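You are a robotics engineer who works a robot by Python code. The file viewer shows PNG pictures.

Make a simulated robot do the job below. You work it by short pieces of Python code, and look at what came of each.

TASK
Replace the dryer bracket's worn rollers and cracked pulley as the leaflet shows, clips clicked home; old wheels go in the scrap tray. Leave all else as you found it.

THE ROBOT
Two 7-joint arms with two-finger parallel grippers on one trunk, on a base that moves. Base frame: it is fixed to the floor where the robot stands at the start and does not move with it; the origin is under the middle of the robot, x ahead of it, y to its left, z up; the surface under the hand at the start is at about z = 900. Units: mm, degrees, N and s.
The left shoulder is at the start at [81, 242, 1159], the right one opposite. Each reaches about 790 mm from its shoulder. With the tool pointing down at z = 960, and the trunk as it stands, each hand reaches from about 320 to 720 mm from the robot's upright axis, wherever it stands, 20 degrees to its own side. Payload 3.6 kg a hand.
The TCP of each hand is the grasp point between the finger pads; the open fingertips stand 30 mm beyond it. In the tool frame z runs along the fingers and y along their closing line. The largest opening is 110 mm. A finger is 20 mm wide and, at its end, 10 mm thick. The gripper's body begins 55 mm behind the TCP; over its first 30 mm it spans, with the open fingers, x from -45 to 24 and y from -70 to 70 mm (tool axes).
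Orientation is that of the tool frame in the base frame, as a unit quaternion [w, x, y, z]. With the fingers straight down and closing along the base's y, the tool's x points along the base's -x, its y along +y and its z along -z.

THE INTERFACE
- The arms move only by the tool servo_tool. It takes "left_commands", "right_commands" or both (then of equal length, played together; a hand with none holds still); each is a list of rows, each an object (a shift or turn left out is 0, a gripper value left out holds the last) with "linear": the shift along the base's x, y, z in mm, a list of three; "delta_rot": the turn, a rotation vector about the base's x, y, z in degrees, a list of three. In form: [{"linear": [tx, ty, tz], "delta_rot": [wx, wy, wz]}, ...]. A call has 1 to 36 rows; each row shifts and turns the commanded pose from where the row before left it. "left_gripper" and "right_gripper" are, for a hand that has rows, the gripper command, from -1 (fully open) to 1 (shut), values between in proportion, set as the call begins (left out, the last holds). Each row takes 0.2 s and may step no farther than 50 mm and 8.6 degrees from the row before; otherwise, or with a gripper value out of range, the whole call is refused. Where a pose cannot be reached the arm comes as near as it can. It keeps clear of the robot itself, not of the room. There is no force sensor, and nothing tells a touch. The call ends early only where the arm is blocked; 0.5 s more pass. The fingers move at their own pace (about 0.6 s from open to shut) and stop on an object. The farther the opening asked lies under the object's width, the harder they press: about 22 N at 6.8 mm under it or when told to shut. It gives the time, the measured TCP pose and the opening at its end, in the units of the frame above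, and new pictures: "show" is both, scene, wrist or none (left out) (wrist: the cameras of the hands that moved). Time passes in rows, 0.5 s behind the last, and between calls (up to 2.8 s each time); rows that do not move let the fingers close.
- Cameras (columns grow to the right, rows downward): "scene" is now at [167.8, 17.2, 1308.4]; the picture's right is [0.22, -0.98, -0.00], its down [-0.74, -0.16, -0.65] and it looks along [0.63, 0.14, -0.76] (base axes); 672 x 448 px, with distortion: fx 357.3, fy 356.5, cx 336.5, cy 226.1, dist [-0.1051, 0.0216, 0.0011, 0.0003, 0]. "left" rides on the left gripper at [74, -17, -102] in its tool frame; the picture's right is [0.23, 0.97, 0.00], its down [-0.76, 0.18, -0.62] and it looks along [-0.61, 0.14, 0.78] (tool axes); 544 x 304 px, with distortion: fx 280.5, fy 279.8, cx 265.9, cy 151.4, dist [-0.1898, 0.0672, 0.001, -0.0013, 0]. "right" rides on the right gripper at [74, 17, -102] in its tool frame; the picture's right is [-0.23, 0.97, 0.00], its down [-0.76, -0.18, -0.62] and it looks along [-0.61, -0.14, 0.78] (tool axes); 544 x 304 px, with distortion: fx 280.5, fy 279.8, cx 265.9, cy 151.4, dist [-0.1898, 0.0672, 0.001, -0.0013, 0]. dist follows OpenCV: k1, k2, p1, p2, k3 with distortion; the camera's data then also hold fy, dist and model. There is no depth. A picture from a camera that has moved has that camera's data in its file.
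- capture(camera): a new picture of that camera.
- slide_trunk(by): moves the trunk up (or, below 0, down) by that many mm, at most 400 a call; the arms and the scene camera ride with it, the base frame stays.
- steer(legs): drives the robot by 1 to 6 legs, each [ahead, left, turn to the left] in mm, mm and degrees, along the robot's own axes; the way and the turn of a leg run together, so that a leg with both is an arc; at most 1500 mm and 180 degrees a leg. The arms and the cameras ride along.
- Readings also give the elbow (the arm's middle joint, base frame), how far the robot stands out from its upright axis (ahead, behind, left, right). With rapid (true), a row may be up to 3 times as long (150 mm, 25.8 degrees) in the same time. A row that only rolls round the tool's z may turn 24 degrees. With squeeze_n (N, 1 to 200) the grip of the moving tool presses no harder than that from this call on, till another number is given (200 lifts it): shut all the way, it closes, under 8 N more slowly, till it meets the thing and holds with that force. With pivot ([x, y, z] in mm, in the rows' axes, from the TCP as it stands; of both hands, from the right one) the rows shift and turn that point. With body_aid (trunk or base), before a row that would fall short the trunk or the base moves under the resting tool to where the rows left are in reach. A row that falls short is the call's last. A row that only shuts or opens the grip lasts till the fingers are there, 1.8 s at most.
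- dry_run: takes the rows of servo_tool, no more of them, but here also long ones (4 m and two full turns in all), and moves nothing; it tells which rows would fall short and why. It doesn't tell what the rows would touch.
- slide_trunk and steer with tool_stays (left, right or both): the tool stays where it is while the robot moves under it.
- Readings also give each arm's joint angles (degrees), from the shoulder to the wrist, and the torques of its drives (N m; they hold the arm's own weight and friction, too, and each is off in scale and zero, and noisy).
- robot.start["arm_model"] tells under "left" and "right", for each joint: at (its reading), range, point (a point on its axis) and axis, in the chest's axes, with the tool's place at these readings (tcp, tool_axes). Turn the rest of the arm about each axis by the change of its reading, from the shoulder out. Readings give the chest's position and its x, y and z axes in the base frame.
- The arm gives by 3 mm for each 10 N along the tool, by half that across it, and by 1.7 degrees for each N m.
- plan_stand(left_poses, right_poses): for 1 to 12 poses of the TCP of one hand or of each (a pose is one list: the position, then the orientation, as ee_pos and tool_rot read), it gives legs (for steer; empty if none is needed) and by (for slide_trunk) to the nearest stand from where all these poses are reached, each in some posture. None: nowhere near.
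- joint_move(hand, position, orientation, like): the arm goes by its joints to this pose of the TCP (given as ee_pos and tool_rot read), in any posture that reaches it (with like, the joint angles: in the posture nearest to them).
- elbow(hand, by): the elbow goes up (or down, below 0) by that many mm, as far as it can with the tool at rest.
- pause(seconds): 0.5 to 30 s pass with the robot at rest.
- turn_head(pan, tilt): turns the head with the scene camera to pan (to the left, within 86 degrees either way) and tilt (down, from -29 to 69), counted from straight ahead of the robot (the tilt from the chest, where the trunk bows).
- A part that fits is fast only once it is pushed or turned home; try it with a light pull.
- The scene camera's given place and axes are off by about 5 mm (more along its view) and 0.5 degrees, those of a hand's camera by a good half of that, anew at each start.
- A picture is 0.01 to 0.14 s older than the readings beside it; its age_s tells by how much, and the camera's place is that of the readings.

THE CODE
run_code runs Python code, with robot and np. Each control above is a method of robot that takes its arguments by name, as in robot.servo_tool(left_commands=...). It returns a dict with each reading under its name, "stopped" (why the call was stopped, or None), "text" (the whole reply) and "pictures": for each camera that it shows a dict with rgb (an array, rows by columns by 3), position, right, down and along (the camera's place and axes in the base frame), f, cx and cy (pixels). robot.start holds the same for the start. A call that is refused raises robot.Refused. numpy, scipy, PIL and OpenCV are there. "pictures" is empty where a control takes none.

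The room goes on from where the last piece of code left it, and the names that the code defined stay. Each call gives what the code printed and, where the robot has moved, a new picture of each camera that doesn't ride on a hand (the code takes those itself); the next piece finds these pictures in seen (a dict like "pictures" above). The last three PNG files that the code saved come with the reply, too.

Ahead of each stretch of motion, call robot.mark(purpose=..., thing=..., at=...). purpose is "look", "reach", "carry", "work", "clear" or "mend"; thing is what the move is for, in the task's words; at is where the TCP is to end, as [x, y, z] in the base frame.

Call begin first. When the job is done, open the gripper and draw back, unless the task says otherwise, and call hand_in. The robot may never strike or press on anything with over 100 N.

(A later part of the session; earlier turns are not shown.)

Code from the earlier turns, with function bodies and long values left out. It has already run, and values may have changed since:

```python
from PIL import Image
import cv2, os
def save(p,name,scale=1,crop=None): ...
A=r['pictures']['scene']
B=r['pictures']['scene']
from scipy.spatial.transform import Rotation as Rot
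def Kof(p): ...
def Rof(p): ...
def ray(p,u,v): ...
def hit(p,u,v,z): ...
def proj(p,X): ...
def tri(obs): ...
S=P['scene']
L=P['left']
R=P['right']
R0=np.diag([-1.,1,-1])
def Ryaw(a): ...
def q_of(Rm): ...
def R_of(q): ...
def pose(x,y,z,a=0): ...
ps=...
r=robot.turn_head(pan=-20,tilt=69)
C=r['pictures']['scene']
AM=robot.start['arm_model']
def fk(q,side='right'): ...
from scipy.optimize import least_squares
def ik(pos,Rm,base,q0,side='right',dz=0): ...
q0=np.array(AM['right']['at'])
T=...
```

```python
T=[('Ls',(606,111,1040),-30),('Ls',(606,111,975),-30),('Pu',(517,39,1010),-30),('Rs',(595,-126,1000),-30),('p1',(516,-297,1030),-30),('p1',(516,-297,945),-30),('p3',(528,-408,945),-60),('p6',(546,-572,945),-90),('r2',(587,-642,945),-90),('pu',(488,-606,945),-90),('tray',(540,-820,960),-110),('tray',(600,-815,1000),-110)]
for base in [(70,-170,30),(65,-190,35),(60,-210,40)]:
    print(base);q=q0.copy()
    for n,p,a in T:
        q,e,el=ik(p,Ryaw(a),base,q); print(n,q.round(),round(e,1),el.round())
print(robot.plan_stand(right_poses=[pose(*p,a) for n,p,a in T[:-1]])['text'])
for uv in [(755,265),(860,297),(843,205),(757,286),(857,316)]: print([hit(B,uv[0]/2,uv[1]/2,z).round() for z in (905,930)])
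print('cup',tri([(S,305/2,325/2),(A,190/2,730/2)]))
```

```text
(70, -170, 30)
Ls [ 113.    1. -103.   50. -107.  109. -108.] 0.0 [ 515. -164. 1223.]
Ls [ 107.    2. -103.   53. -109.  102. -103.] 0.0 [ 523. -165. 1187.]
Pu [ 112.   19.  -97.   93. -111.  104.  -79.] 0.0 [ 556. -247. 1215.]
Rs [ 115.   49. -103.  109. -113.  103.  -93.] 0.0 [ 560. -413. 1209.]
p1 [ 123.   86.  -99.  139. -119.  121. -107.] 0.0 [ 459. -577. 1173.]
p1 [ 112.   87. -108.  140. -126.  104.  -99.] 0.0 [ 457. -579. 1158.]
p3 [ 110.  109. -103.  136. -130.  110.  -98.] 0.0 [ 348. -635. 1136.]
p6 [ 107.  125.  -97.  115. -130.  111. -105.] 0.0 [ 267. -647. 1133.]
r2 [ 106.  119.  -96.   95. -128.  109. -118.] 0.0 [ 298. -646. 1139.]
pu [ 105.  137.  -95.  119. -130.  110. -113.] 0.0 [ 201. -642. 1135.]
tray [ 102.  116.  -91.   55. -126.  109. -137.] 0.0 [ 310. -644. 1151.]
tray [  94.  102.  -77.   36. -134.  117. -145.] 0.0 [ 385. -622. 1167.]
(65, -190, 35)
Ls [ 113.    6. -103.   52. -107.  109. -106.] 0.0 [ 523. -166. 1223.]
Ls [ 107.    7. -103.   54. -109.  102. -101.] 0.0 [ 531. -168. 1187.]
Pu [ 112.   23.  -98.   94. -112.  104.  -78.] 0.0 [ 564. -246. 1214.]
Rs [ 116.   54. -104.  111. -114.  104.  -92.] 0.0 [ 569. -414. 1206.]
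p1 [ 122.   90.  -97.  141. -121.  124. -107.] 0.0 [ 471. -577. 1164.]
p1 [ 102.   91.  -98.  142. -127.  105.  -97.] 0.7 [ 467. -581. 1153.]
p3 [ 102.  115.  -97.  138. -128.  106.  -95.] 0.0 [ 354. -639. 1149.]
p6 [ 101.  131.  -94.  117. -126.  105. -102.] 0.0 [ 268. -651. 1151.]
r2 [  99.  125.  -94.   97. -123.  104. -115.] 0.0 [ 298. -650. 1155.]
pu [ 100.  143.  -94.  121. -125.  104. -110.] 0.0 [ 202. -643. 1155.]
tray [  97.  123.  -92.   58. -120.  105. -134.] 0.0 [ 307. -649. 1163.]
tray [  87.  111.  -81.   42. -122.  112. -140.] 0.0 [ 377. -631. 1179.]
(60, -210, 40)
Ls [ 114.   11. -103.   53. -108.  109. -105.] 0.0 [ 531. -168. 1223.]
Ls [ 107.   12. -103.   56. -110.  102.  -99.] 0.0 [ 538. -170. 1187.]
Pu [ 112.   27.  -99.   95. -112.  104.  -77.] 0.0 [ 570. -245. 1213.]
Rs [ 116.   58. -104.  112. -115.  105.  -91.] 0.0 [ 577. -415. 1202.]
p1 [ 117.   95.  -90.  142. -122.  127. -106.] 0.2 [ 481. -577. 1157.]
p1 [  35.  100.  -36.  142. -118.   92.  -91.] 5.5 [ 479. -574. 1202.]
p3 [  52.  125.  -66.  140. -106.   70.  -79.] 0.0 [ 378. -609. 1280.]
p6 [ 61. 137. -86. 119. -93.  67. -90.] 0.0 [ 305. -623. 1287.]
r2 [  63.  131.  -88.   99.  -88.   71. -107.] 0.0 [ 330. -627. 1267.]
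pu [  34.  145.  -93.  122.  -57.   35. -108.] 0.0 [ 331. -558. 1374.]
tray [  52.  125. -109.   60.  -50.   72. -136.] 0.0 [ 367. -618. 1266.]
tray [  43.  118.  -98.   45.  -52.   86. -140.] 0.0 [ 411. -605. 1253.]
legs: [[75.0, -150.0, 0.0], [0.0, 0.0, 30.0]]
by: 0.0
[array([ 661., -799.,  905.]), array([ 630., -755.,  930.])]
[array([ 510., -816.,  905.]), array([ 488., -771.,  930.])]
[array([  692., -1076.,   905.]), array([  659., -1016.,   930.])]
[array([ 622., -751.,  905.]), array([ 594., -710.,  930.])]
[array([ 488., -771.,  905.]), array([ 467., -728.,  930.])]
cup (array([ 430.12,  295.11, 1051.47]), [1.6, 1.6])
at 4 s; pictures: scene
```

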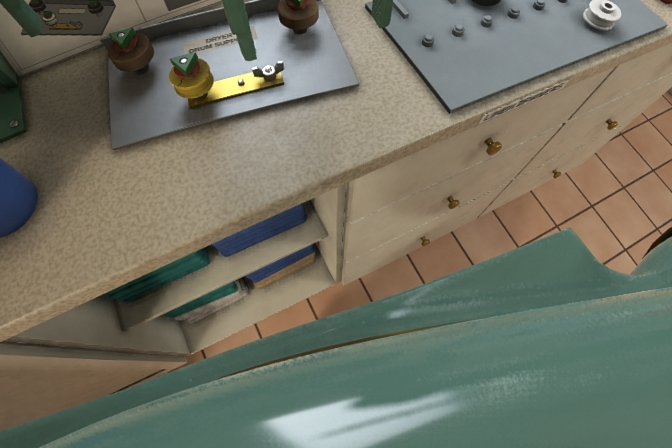

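```python
robot.mark(purpose="clear",thing="left hand, away from the cup",at=[416,201,1144])
w=np.array([0.15,0.35,0.35,0.15])
r=robot.servo_tool(left_commands=[{"linear":[float(-80*k),0,float(40*k)]} for k in w])
print(r['left_ee_pos'],r['stopped'])
robot.mark(purpose="reach",thing="stand for bracket, parts and scrap tray",at=[465,-42,1093])
r=robot.steer(legs=[[70,-158,0],[0,0,30]])
print(r['text'])
r=robot.turn_head(pan=-18,tilt=36)
D=r['pictures']['scene']; save(D,'a.png',2)
```

```text
[415.8, 201.4, 1143.1] None
time_s: 8.5
left_ee_pos: [336.4, 216.9, 1143.3]
left_tool_rot: [0.0, -0.252, 0.968, 0.0]
left_gripper_width: 110.2
left_joint angles: [130.7, 47.4, -94.1, 113.1, 159.1, -122.6, 109.5]
left_joint torques: [11.09, -3.41, 5.51, -1.37, 0.18, -0.09, -0.15]
left_elbow: [95.0, 368.9, 1278.3]
right_ee_pos: [466.5, -51.9, 1092.1]
right_tool_rot: [-0.001, -0.253, 0.968, -0.001]
right_gripper_width: 110.4
right_joint angles: [125.7, 31.4, -95.2, 115.3, -100.6, 107.3, -131.7]
right_joint torques: [11.76, -0.75, 6.63, -1.65, 0.3, 0.05, -0.12]
right_elbow: [549.0, -328.8, 1277.6]
trunk travel left (down, up): [-275.0, 488.0]
robot x, y, heading: [71.2, -156.3, 29.0]
stands out: [472.0, 297.0, 515.0, 441.0]
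chest position: [123.7, -130.6, 1161.1]
chest axes: [[0.8605, 0.4798, -0.1714], [-0.487, 0.8734, 0.0003], [0.1498, 0.0832, 0.9852]]
head pan, tilt: [-20.1, 68.7]
at 10 s; pictures: scene, a.png
```

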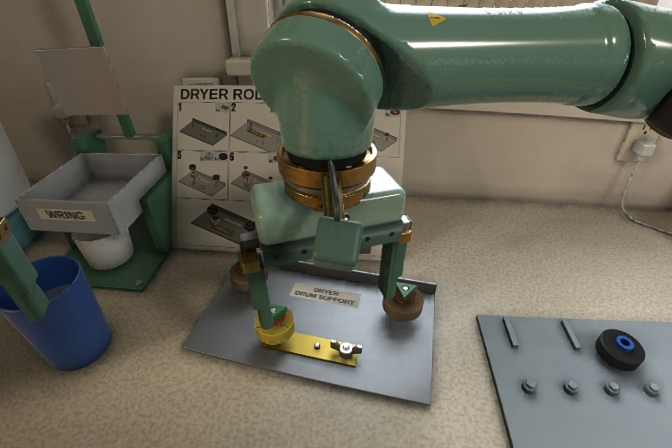

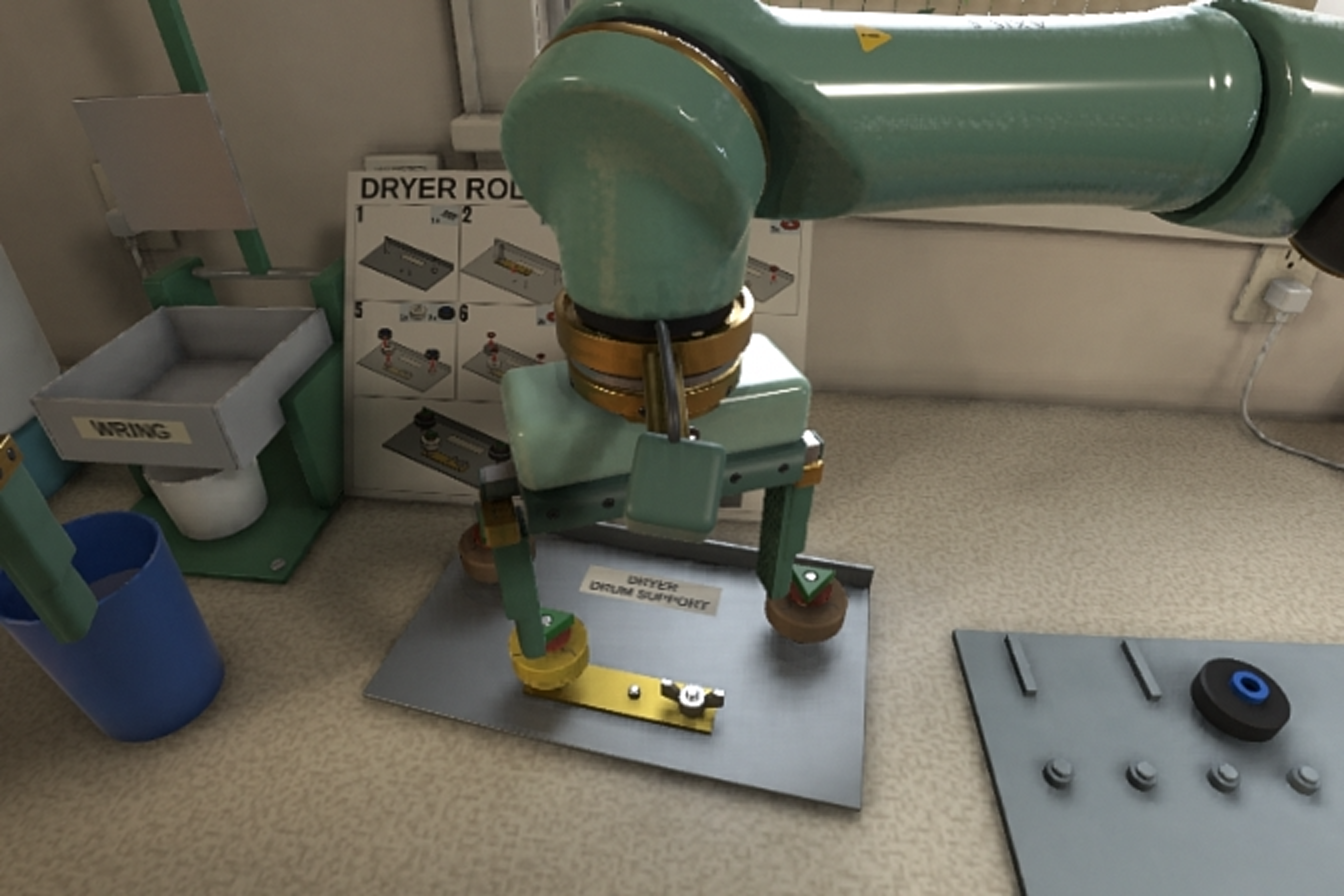

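```python
def cap(c='right',n=1):
    rs=[robot.capture(camera=c) for i in range(n)]
    p=dict(rs[-1]['pictures'][c]); p['rgb']=np.mean([x['pictures'][c]['rgb'].astype(float) for x in rs],0).round().astype(np.uint8)
    p['ee']=np.array(rs[-1]['right_ee_pos']) if 'right_ee_pos' in rs[-1] else None
    p['q']=rs[-1].get('right_tool_rot'); p['w']=rs[-1].get('right_gripper_width')
    return p
D=cap('scene',6)
R1=cap('right',4)
print({k:v for k,v in R1.items() if k!='rgb'})
save(D,'a.png',10,(170,145,290,255))
save(R1,'b.png',2.5)
print(robot.capture(camera='right')['text'])
```

```text
{'position': array([ 393.6,  -72.7, 1194.3]), 'right': array([-0.27,  0.96, -0.  ]), 'down': array([0.75, 0.21, 0.62]), 'along': array([ 0.6 ,  0.17, -0.78]), 'f': 280.5, 'cx': 265.9, 'cy': 151.4, 'fy': 279.8, 'dist': array([-0.19,  0.07,  0.  , -0.  ,  0.  ]), 'model': 'radial', 'age_s': 0.108, 'ee': None, 'q': None, 'w': None}
taken
at 10 s; pictures: a.png, b.png
```

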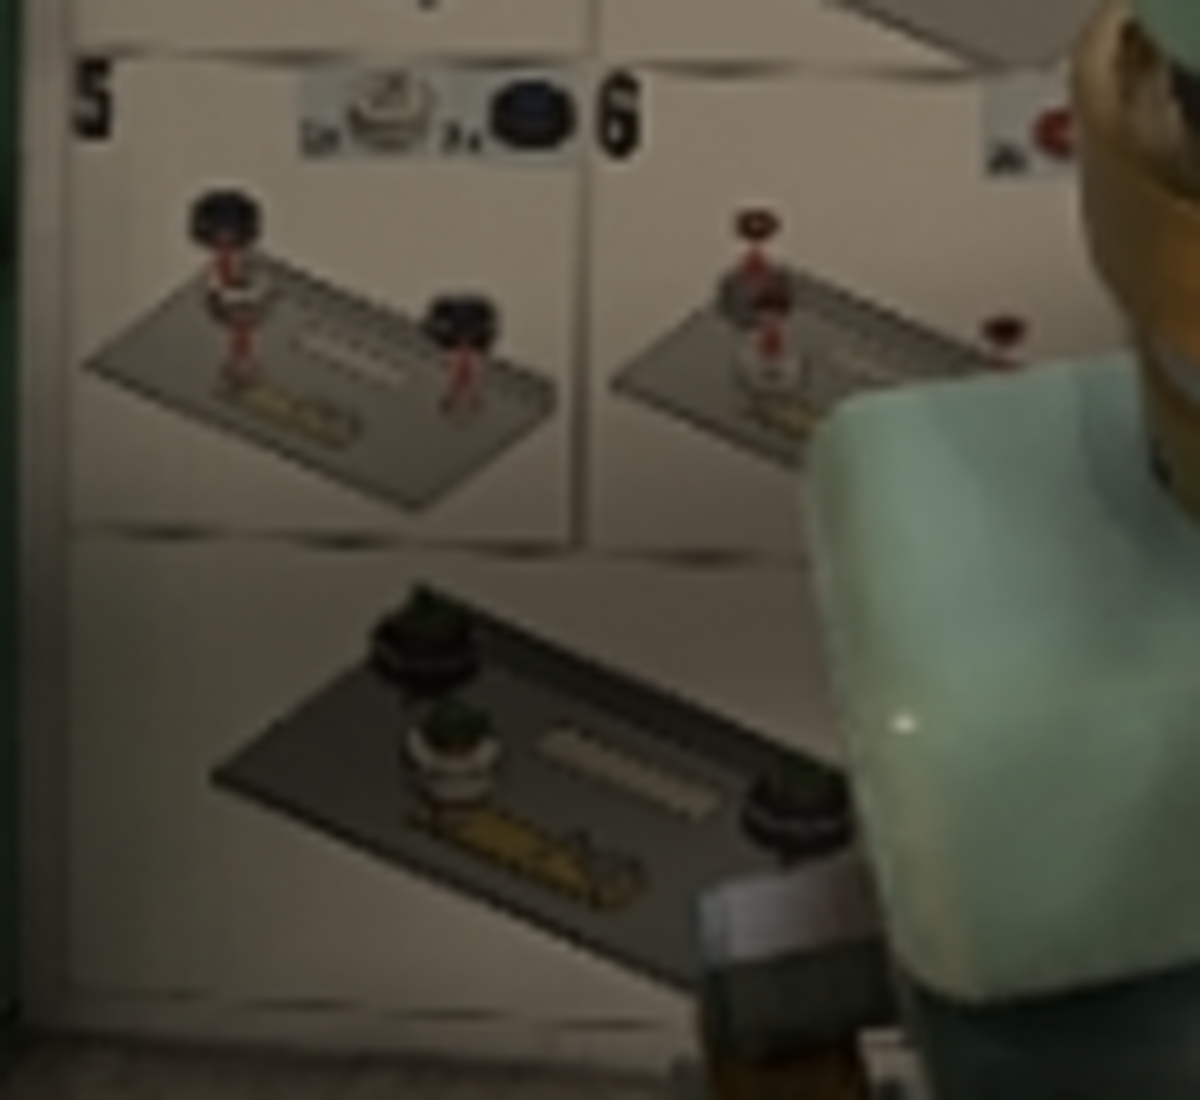

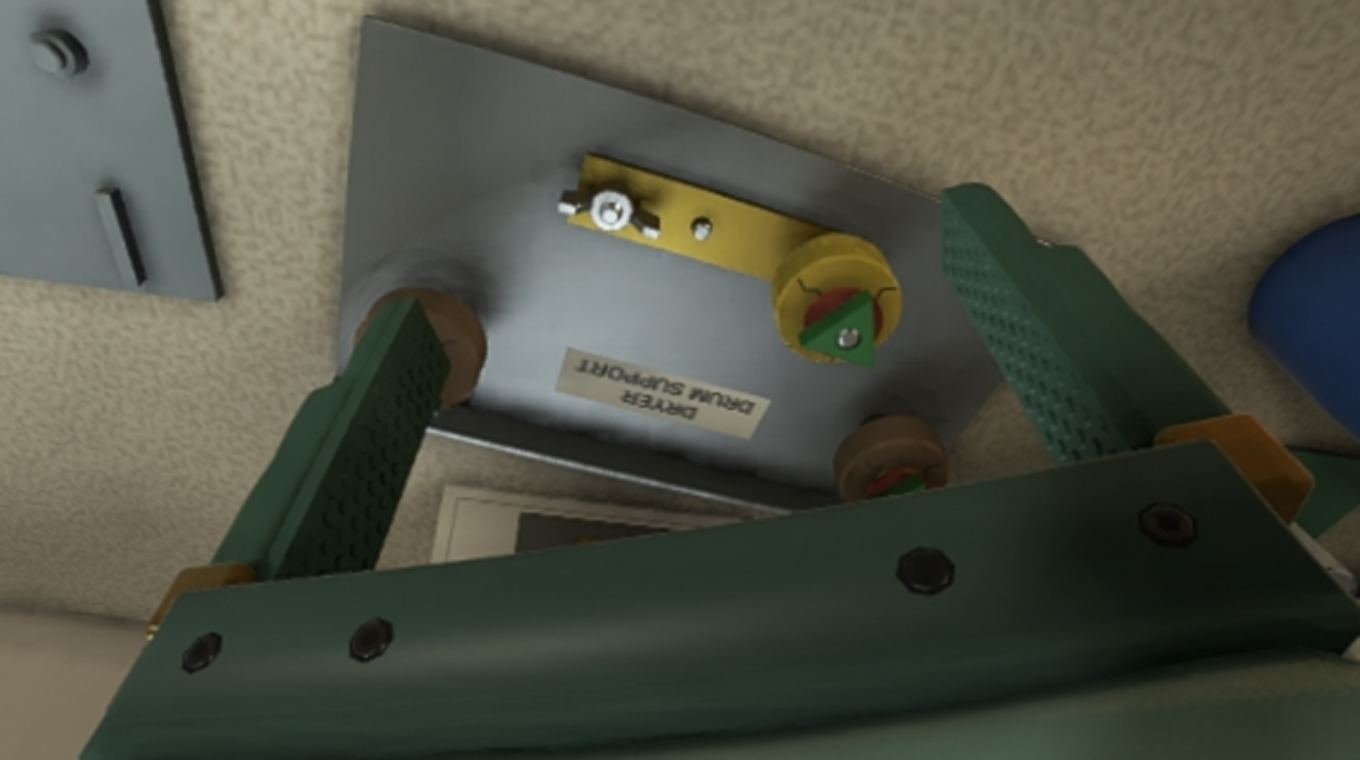

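```python
print('pulley top',tri([(R1,849/2.5,338/2.5),(L,153/2,77/2),(S,755/2,381/2),(D,547/2,621/2)]))
print('pivot',tri([(R1,702/2.5,229/2.5),(R,707/2,247/2),(L,102/2,23/2),(D,634/2,690/2)]))
print('right top',tri([(S,992/2,351/2),(B,262/2,518/2),(D,811/2,576/2)]))
def tri_info(p,pts,z,s=1):
    V=np.array([hit(p,u/s,v/s,z) for u,v in pts]); c=V.mean(0)
    print('centre',c,'r',np.linalg.norm(V-c,axis=1),'ang',np.degrees(np.arctan2(*(V-c)[:,1::-1].T))); return V
tri_info(R1,[(868,292),(800,338),(874,366)],976,2.5)
tri_info(L,[(158,32),(122,93),(194,104)],976,2)
tri_info(D,[(791,563),(834,571),(808,594)],970,2)
save(R1,'a.png',10,(295,80,385,160))
save(R1,'b.png',6,(110,60,430,200))
```

```text
pulley top (array([519.41,  37.86, 973.76]), [3.5, 3.0, 0.3, 0.7])
pivot (array([517.73, -20.2 , 918.91]), [2.6, 2.6, 3.2, 1.9])
right top (array([ 595.93, -126.89,  969.8 ]), [1.5, 1.9, 0.7])
centre [520.14  35.96 976.  ] r [19.13 18.45 20.88] ang [-178.81  -66.26   55.91]
centre [515.04  42.64 976.  ] r [19.77 20.67 18.11] ang [172.27 -60.89  58.24]
centre [ 595.39 -127.37  970.  ] r [17.54 17.44 17.56] ang [ 55.45 -64.29 175.85]
at 10 s; pictures: a.png, b.png
```

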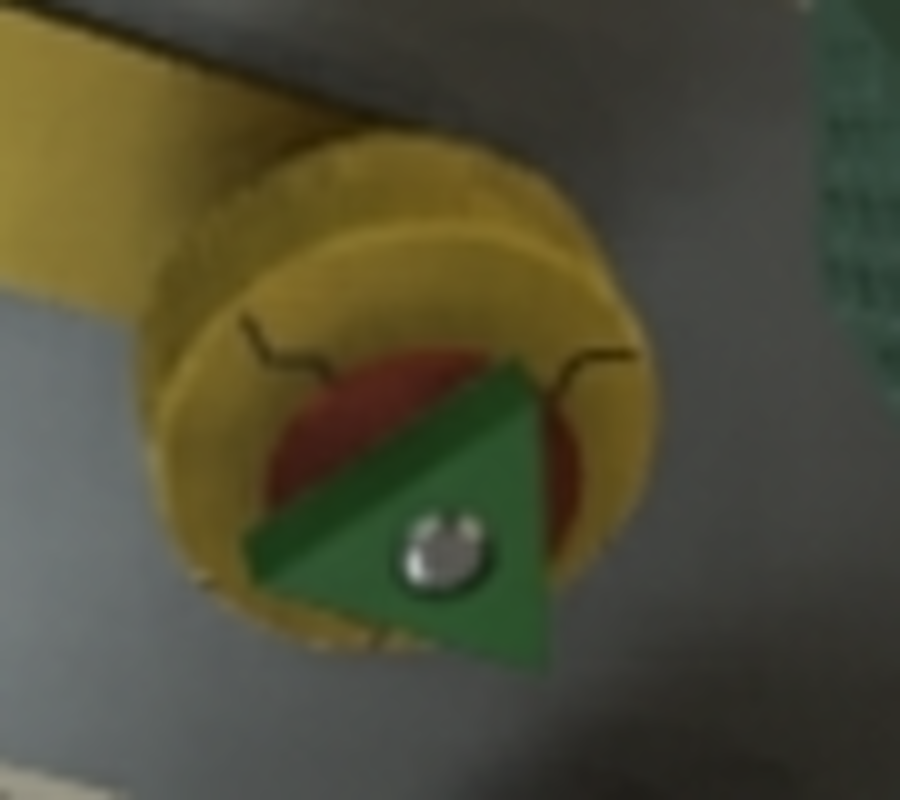

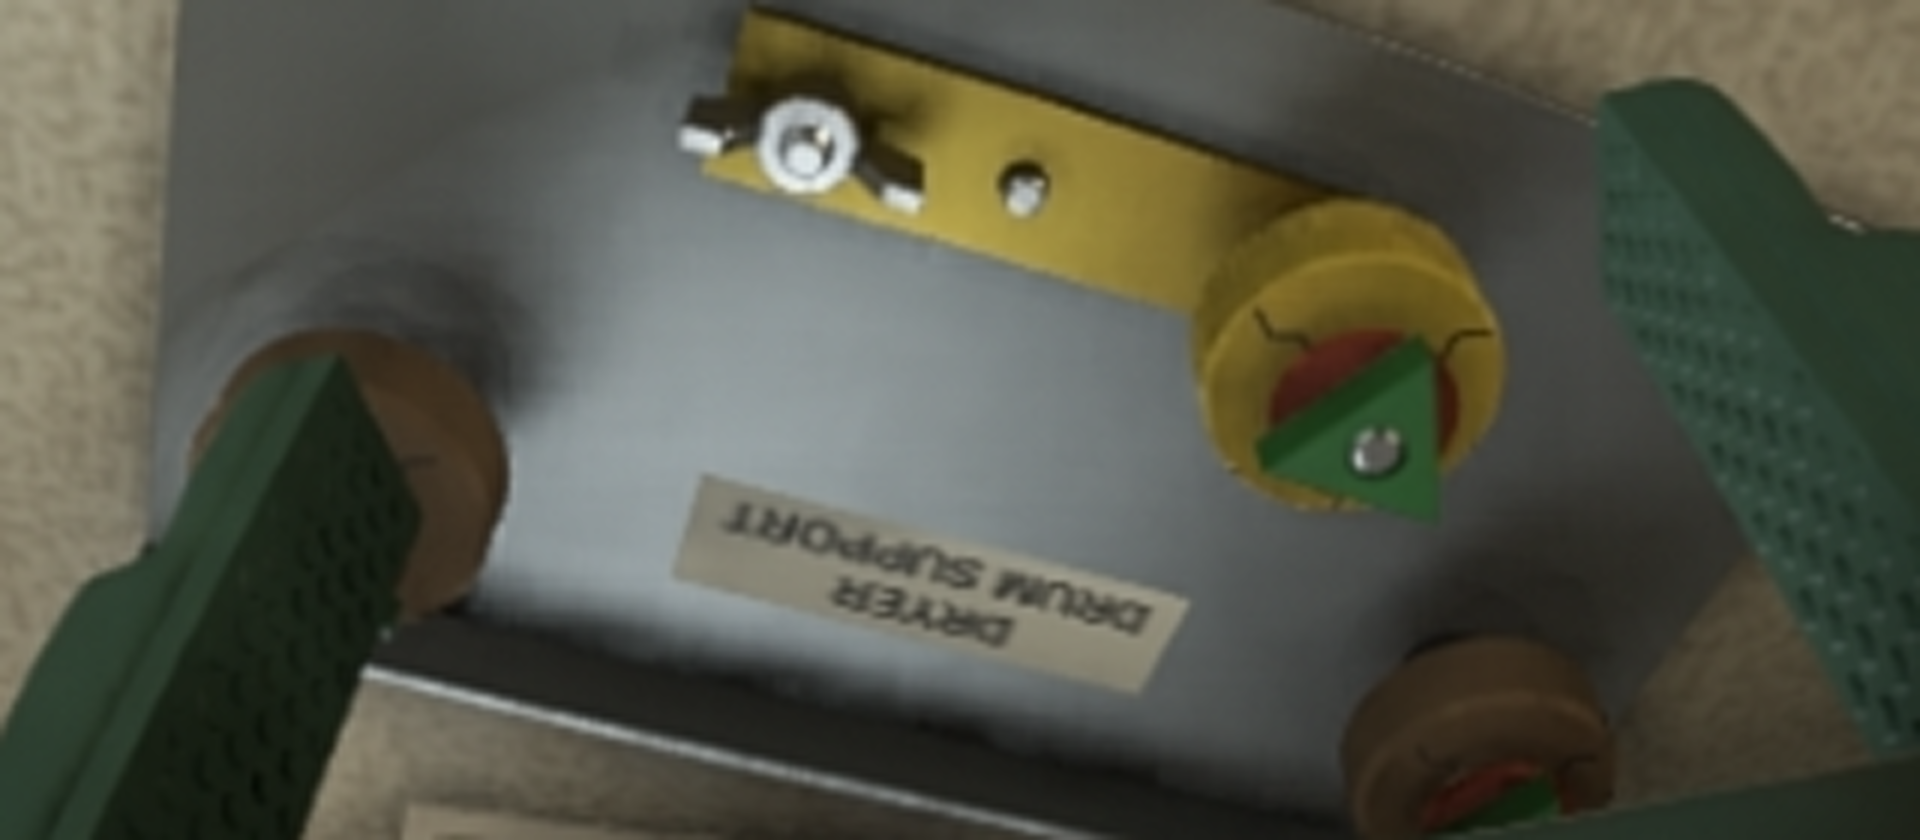

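```python
from scipy.interpolate import PchipInterpolator
cmd={'p':np.array([466.5,-51.9,1092.4]),'R':Ryaw(29.3)}
last={}
def yaw_of(Rm): return np.degrees(np.arctan2(-Rm[0,1],Rm[1,1]))
def gw(w): return float(np.clip(1-2*w/110.,-1,1))
def mkrows(wps,v=40,wv=7.5,n=None,rad=25):
    # wps: list of (x,y,z,yaw) ; corners rounded
    pts=[np.r_[cmd['p'],yaw_of(cmd['R'])]]+[np.array(w,float) for w in wps]
    dense=[pts[0]]
    for i in range(1,len(pts)-1):
        a,b,c=pts[i-1],pts[i],pts[i+1]
        la=np.linalg.norm((b-a)[:3]);lc=np.linalg.norm((c-b)[:3])
        p0=b+(a-b)*min(0.45,rad/max(la,1e-6));p2=b+(c-b)*min(0.45,rad/max(lc,1e-6))
        for t in np.linspace(0,1,9): dense.append((1-t)**2*p0+2*t*(1-t)*b+t*t*p2)
    dense.append(pts[-1]);dense=np.array(dense)
    d=np.diff(dense,axis=0);cost=np.maximum(np.linalg.norm(d[:,:3],axis=1)/v,np.abs(d[:,3])/wv)+1e-9
    s=np.r_[0,np.cumsum(cost)]
    if n is None:
        n=int(np.ceil(s[-1]+ (2.2 if s[-1]>3 else 1.0)))
    k=np.arange(n)+0.5; ramp=min(2.2,n/2)
    vel=np.minimum(1,np.minimum(k,n-k)/ramp); ss=np.r_[0,np.cumsum(vel)];ss*=s[-1]/ss[-1]
    Q=np.array([np.interp(ss,s,dense[:,j]) for j in range(4)]).T
    rows=[];Rp=cmd['R']
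    for i in range(1,len(Q)):
        Rn=Ryaw(Q[i,3])
        rows.append({'linear':[float(x) for x in Q[i,:3]-Q[i-1,:3]],'delta_rot':[float(x) for x in Rot.from_matrix(Rn@Rp.T).as_rotvec(degrees=True)]});Rp=Rn
    return rows,Q[-1]
def report(r):
    global last; last=r
    e=np.array(r['right_ee_pos']);Rm=R_of(r['right_tool_rot'])
    print('t',r['time_s'],'ee',e,'err',e-cmd['p'],'rot err',Rot.from_matrix(Rm@cmd['R'].T).as_rotvec(degrees=True),'w',r['right_gripper_width'],'stopped',r['stopped'])
    print('   q',r['right_joint angles'],'tau',r['right_joint torques'])
def go(wps,w=None,v=40,wv=7.5,n=None,rad=25,hold=0,sq=None,pre=0):
    rows,Q=mkrows(wps,v,wv,n,rad)
    rows=[{'linear':[0,0,0]}]*pre+rows+[{'linear':[0,0,0]}]*hold
    kw={}
    if w is not None: kw['right_gripper']=gw(w)
    if sq is not None: kw['squeeze_n']=sq
    r=robot.servo_tool(right_commands=rows,**kw)
    cmd['p']=Q[:3].copy();cmd['R']=Ryaw(Q[3]);report(r)
    if r['stopped']: print(r['text']); raise RuntimeError('stopped')
    return r
def grip(w,sq=None,n=1):
    kw={} if sq is None else {'squeeze_n':sq}
    r=robot.servo_tool(right_commands=[{'linear':[0,0,0]}]*n,right_gripper=gw(w),**kw);report(r);return r
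V={}
def snap(name,n=4):
    p=cap('right',n);p['ee']=np.array(last['right_ee_pos']);p['Rt']=R_of(last['right_tool_rot']);p['w']=last['right_gripper_width'];p['cp']=cmd['p'].copy();p['cR']=cmd['R'].copy()
    V[name]=p;return p
R1['ee']=np.array(r['right_ee_pos']);R1['Rt']=R_of(r['right_tool_rot']);R1['w']=110.4;V['R1']=R1
print(R1['ee'],R1['Rt'].T@(R1['position']-R1['ee']))
robot.mark(purpose="reach",thing="pulley's clip",at=[521,42,1029])
go([(521,42,1029,-33)],w=46)
p=snap('h1');print(p['Rt'].T@(p['position']-p['ee']));np.set_printoptions(precision=4);print(p['Rt'].T@Rof(p));np.set_printoptions(precision=2)
save(p,'a.png',2.5)
```

```text
[ 466.4  -52.  1092.1] [  73.9    17.28 -102.04]
t 12.6 ee [ 522.4   41.9 1028.6] err [ 1.4 -0.1 -0.4] rot err [ 0.07  0.22 -0.35] w 45.8 stopped None
   q [114.1, 17.5, -97.7, 91.1, -109.1, 104.3, -78.1] tau [15.15, -1.29, 6.55, -1.14, 0.2, 0.12, -0.18]
[  74.94   15.82 -102.63]
[[-0.2274 -0.7617 -0.6066]
 [ 0.9738 -0.1781 -0.1415]
 [-0.0004 -0.6229  0.7822]]
at 13 s; pictures: scene, a.png
```

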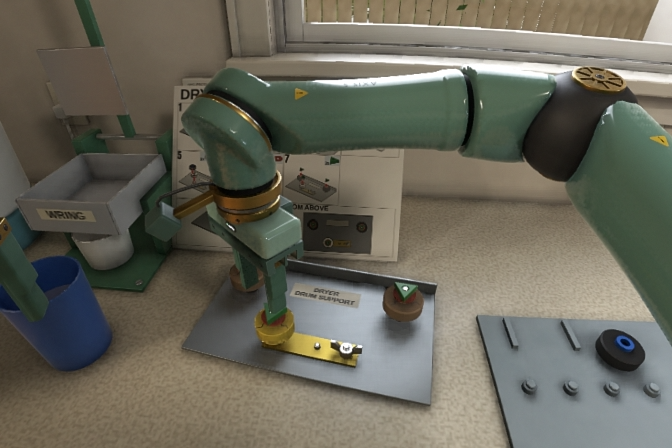

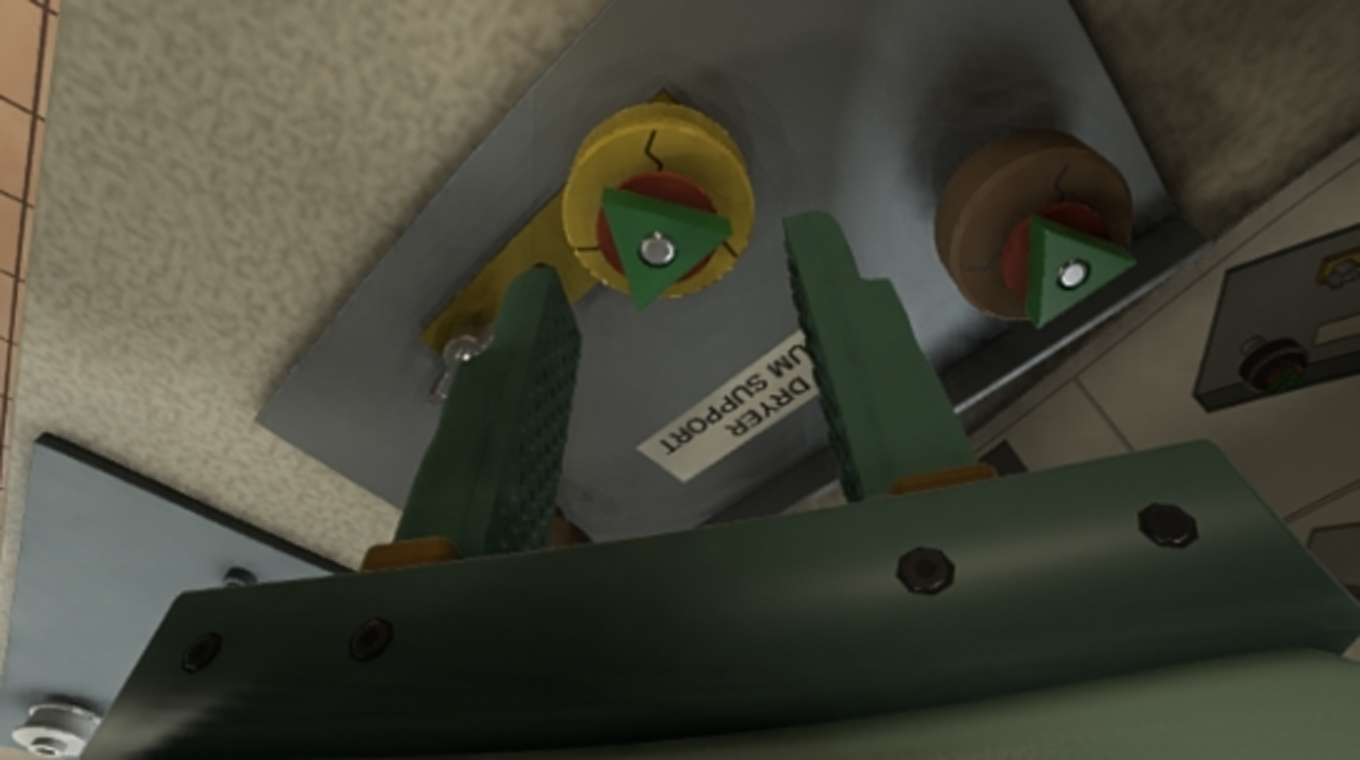

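```python
CAMP=np.array([74,17,-102.]);CAMR=np.array([[-0.2274,-0.7617,-0.6066],[0.9738,-0.1781,-0.1415],[-0.0004,-0.6229,0.7822]])
CAMR=Rot.from_matrix(CAMR).as_matrix()
def toolcam(p,cp=None,cR=None):
    cp=CAMP if cp is None else cp; cR=CAMR if cR is None else cR
    q=dict(p);q['position']=cp;q['right'],q['down'],q['along']=cR.T;return q
def show(p,name,crop,s,pts=(),lines=(),gamma=1.0,grid=0):
    im=p['rgb'][crop[1]:crop[3],crop[0]:crop[2]]
    im=(255*(im/255.)**gamma).astype(np.uint8)
    im=cv2.resize(np.ascontiguousarray(im),None,fx=s,fy=s,interpolation=cv2.INTER_CUBIC)
    f=lambda uv:(int(round(((uv[0]-crop[0]+0.5)*s-0.5)*16)),int(round(((uv[1]-crop[1]+0.5)*s-0.5)*16)))
    for uv in pts: cv2.circle(im,f(uv),32,(255,0,255),-1,cv2.LINE_AA,4)
    for l in lines:
        cv2.polylines(im,[np.array([f(x) for x in l],np.int32)],False,(0,255,255),1,cv2.LINE_AA,4)
    Image.fromarray(im).save(name)
def px(crop,s,u,v): return ((u+0.5)/s-0.5+crop[0],(v+0.5)/s-0.5+crop[1])
def fingers(w):
    out=[]
    for sg in(-1,1):
        y=sg*w/2
        out.append([[10,y,-20],[10,y,30],[-10,y,30],[-10,y,-20]]);out.append([[10,y,30],[10,y+sg*10,30],[10,y+sg*10,10]])
    return out
p=V['h1'];t=toolcam(p)
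show(p,'a.png',(190,30,370,160),8,lines=[proj(t,l) for l in fingers(45.8)],gamma=0.7)
p=V['R1'];t=toolcam(p)
show(p,'b.png',(130,60,450,200),5,lines=[proj(t,l) for l in fingers(110.4)],gamma=0.7)
for i in range(3): print(robot.capture(camera='right')['pictures']['right']['position'])
```

```text
[ 468.9   96.2 1131.5]
[ 468.9   96.2 1131.5]
[ 468.9   96.2 1131.5]
at 13 s; pictures: a.png, b.png
```

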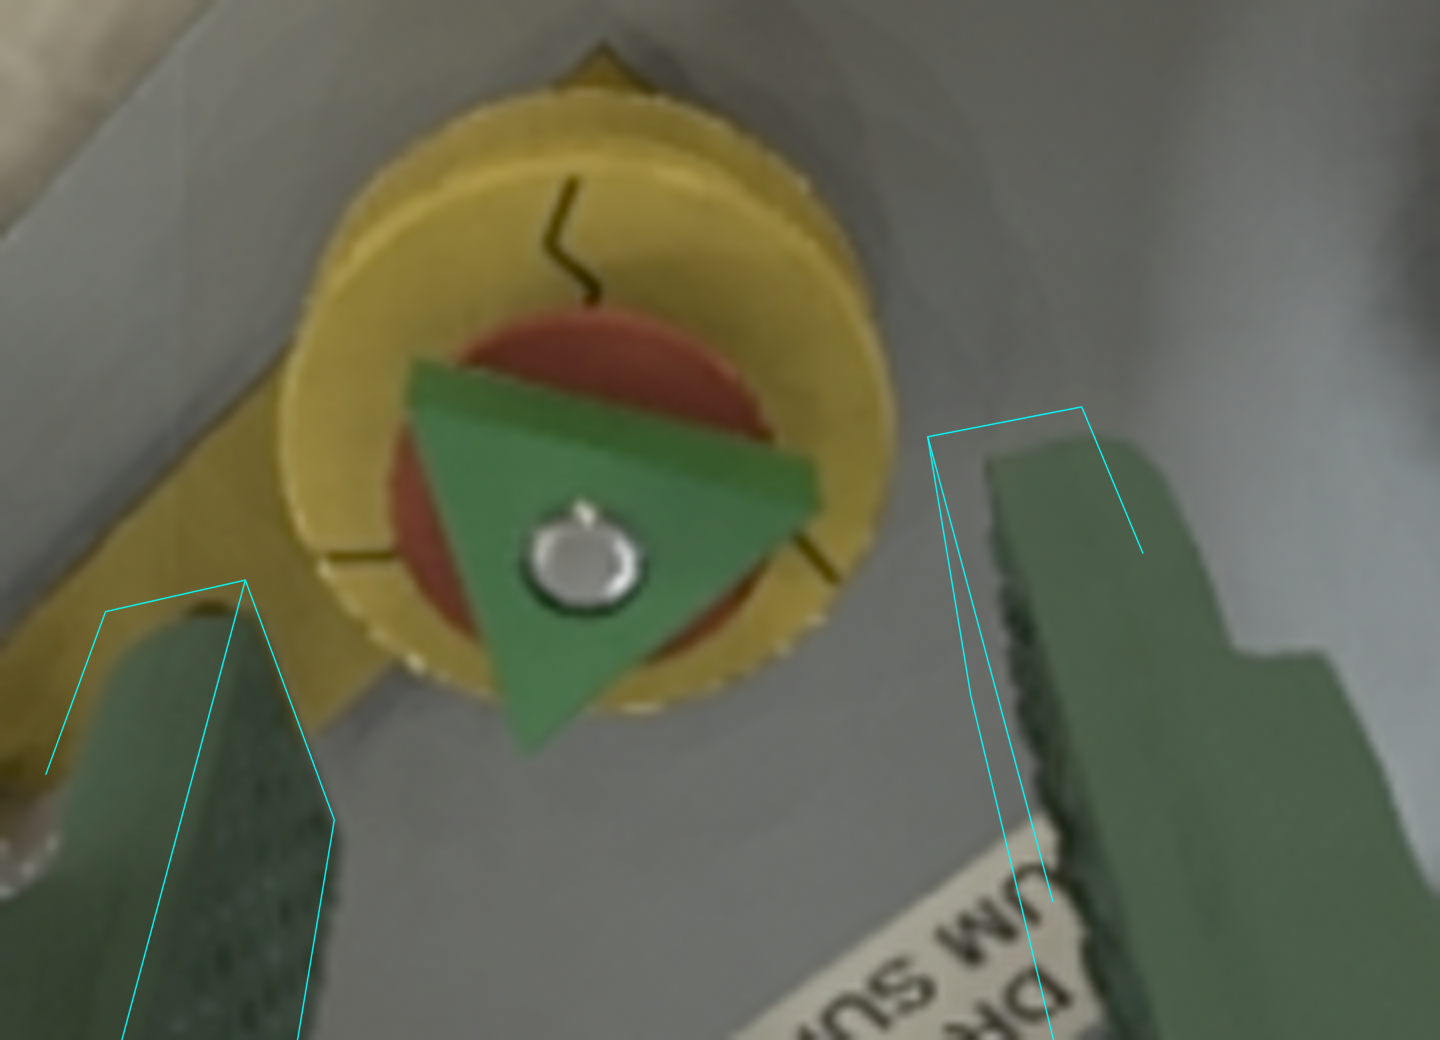

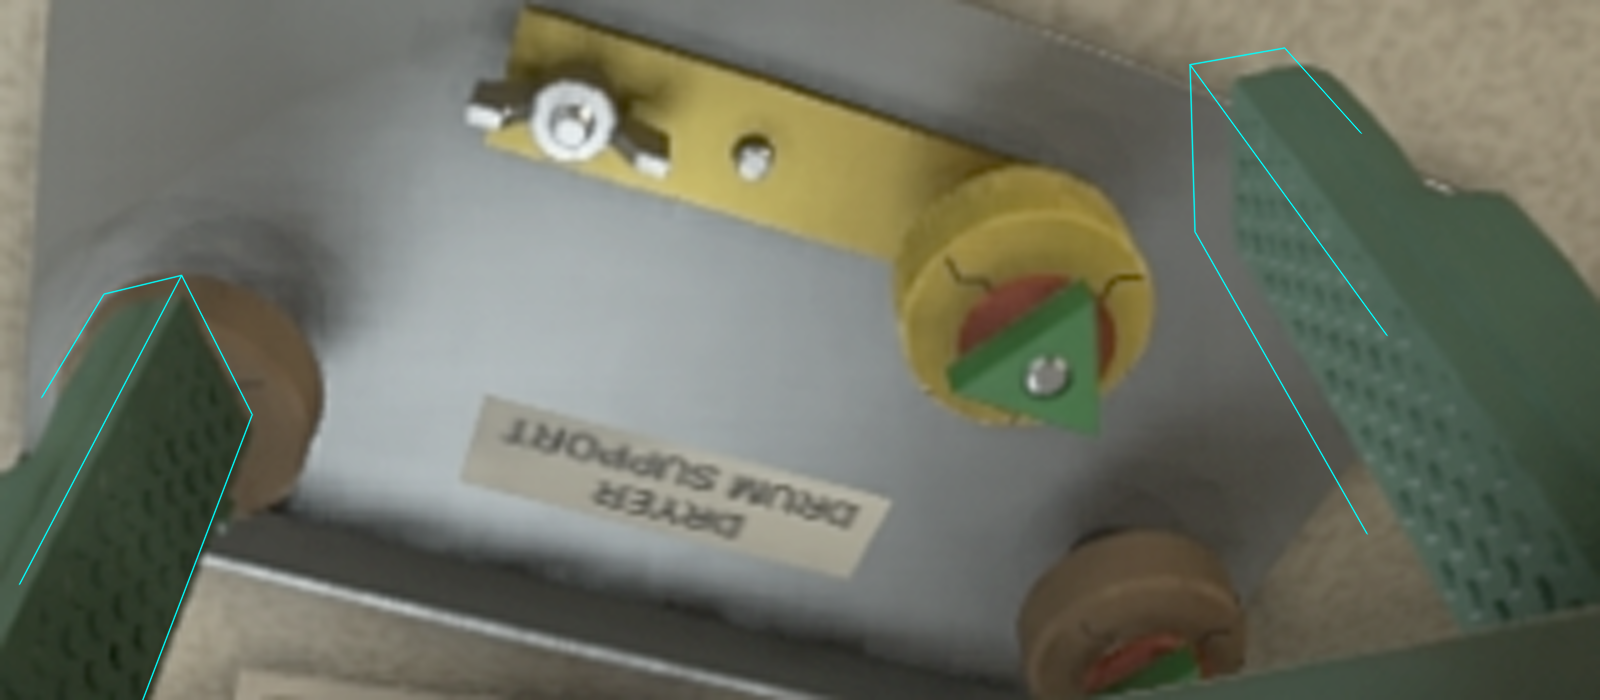

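```python
p=V['R1'];show(p,'a.png',(150,105,200,160),16,gamma=0.6)
show(p,'b.png',(360,60,410,125),14,gamma=0.6)
show(R,'c.png',(140,105,200,165),14,gamma=0.6)
```

```text
at 13 s; pictures: a.png, b.png, c.png
```

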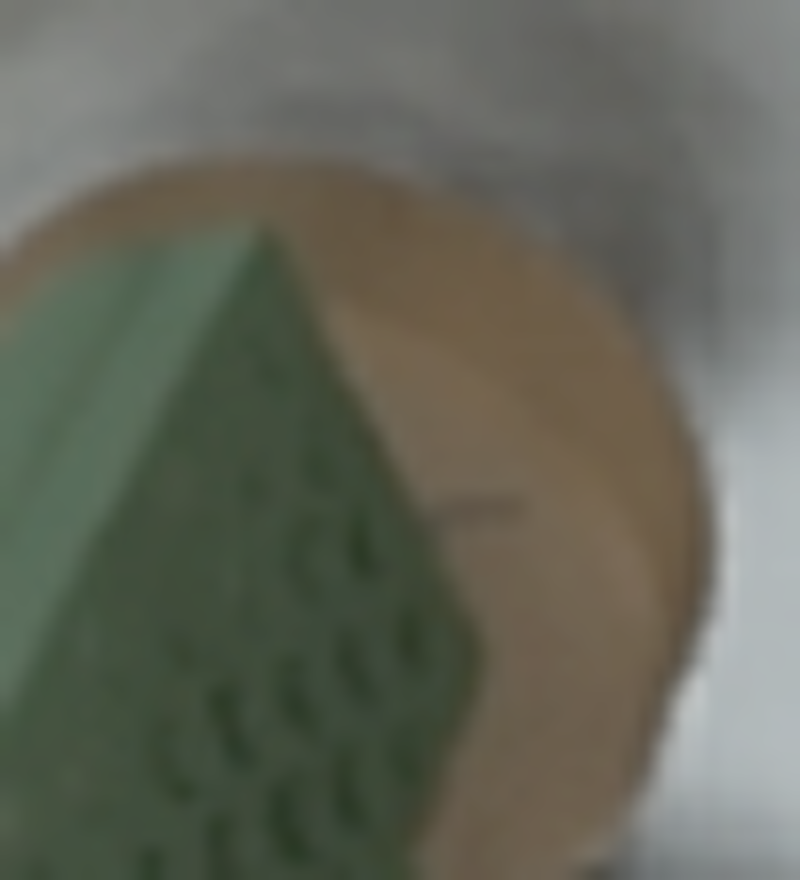

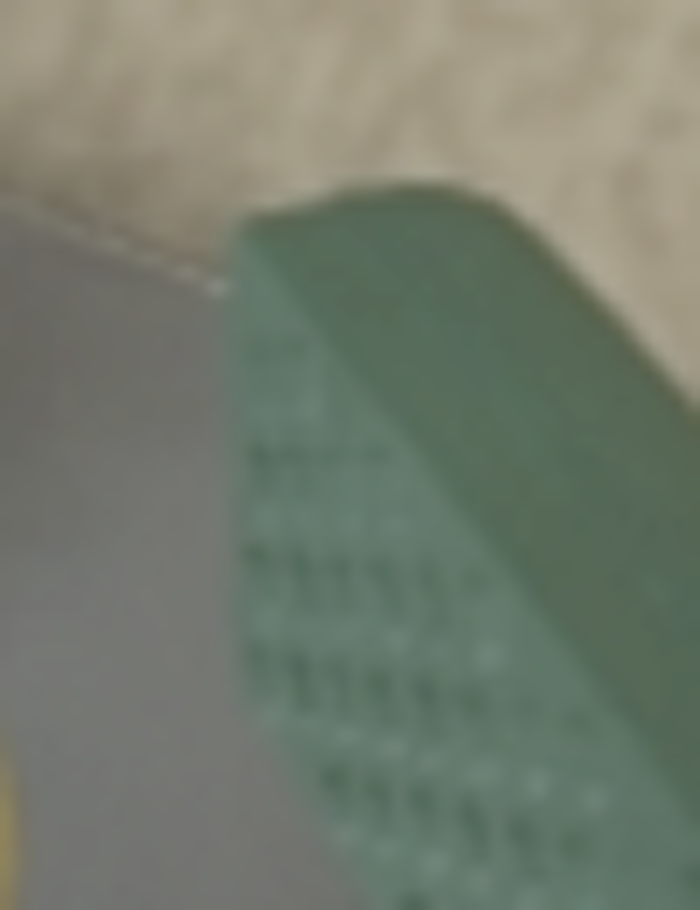

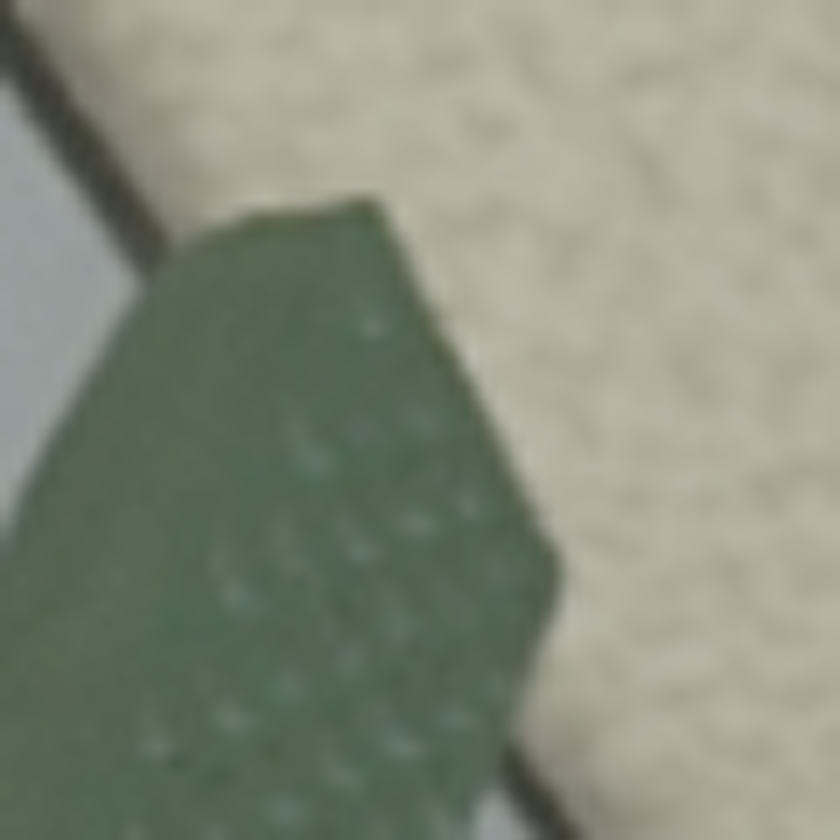

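```python
V['R0']=R
FP=[((-1,1),110.4,(166.5,118.5)),((-1,-1),110.4,(179.75,145.25)),((1,1),110.4,(376.1,75.25)),((1,-1),110.4,(376.7,109.5)),
    ((-1,1),45.8,(219.9,106.1)),((-1,-1),45.8,(232.3,135.2)),((1,1),45.8,(312.9,86.8))]
def toolpose(p):
    Rt=Rot.from_matrix(Rof(p)).as_matrix()@CAMR.T; return np.array(p['position'])-Rt@CAMP,Rt
MOUNT=np.zeros(6)
def mount(m): return CAMP+m[:3],Rot.from_rotvec(m[3:6],degrees=True).as_matrix()@CAMR
def camof(p,m=None,d=None):
    m=MOUNT if m is None else m; d=p.get('d',np.zeros(6)) if d is None else d
    t,Rt=toolpose(p);t=t+d[:3];Rt=Rot.from_rotvec(d[3:],degrees=True).as_matrix()@Rt
    cp,cR=mount(m);return toolcam(p,t+Rt@cp,Rt@cR)
def tcam(p): return toolcam(p,*mount(MOUNT))
def fastproj(c,X):
    Y=(np.atleast_2d(X)-c['position'])@Rof(c);x=Y[:,0]/Y[:,2];y=Y[:,1]/Y[:,2];r2=x*x+y*y;k1,k2,p1,p2,k3=c['dist']
    k=1+k1*r2+k2*r2*r2
    return np.c_[c['f']*(x*k+2*p1*x*y+p2*(r2+2*x*x))+c['cx'],c['fy']*(y*k+p1*(r2+2*y*y)+2*p2*x*y)+c['cy']]
proj=lambda c,X: fastproj(c,np.array(X,float))
def fres(m,g):
    t=toolcam(R,*mount(m))
    X=np.array([[sx*g[0],sy*(w/2+g[1]),30] for (sy,sx),w,uv in FP]);return (fastproj(t,X)-np.array([f[2] for f in FP])).ravel()
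s=least_squares(lambda x:np.r_[fres(x[:6],x[6:])/0.4,x[:3]/2.5,x[3:6]/0.3,(x[6]-10)/1,x[7]/2],np.r_[np.zeros(6),10,0])
print(s.x,s.fun[:14]*0.4); print(np.sqrt(np.diag(np.linalg.inv(s.jac.T@s.jac))))
MOUNT=s.x[:6].copy()
def rect(c,z,x0,x1,y0,y1,res=1.0):
    xs=np.arange(x0,x1,res);ys=np.arange(y0,y1,res);X,Y=np.meshgrid(xs,ys,indexing='ij')
    Pts=np.c_[X.ravel(),Y.ravel(),np.full(X.size,z)];uv=fastproj(c,Pts).astype(np.float32)
    Yc=(Pts-c['position'])@Rof(c);bad=(Yc[:,2]<=0)|(np.hypot(Yc[:,0],Yc[:,1])>1.45*Yc[:,2]);uv[bad]=-10
    return cv2.remap(c['rgb'],uv[:,0].reshape(X.shape),uv[:,1].reshape(X.shape),cv2.INTER_CUBIC)
ims=[rect(camof(V[k]),905,330,730,-380,260) for k in ['R0','R1','h1']]
Image.fromarray(np.vstack(ims)).save('a.png')
```

```text
[ 0.83 -0.81  2.6   0.45  0.07  0.03  9.9   1.62] [-0.54 -0.37  0.33  0.45 -0.06  0.28 -0.31 -0.66  0.74 -0.25 -0.55  0.36
  0.29  0.18]
[0.74 0.68 0.76 0.22 0.28 0.14 0.11 0.23]
at 13 s; pictures: a.png
```

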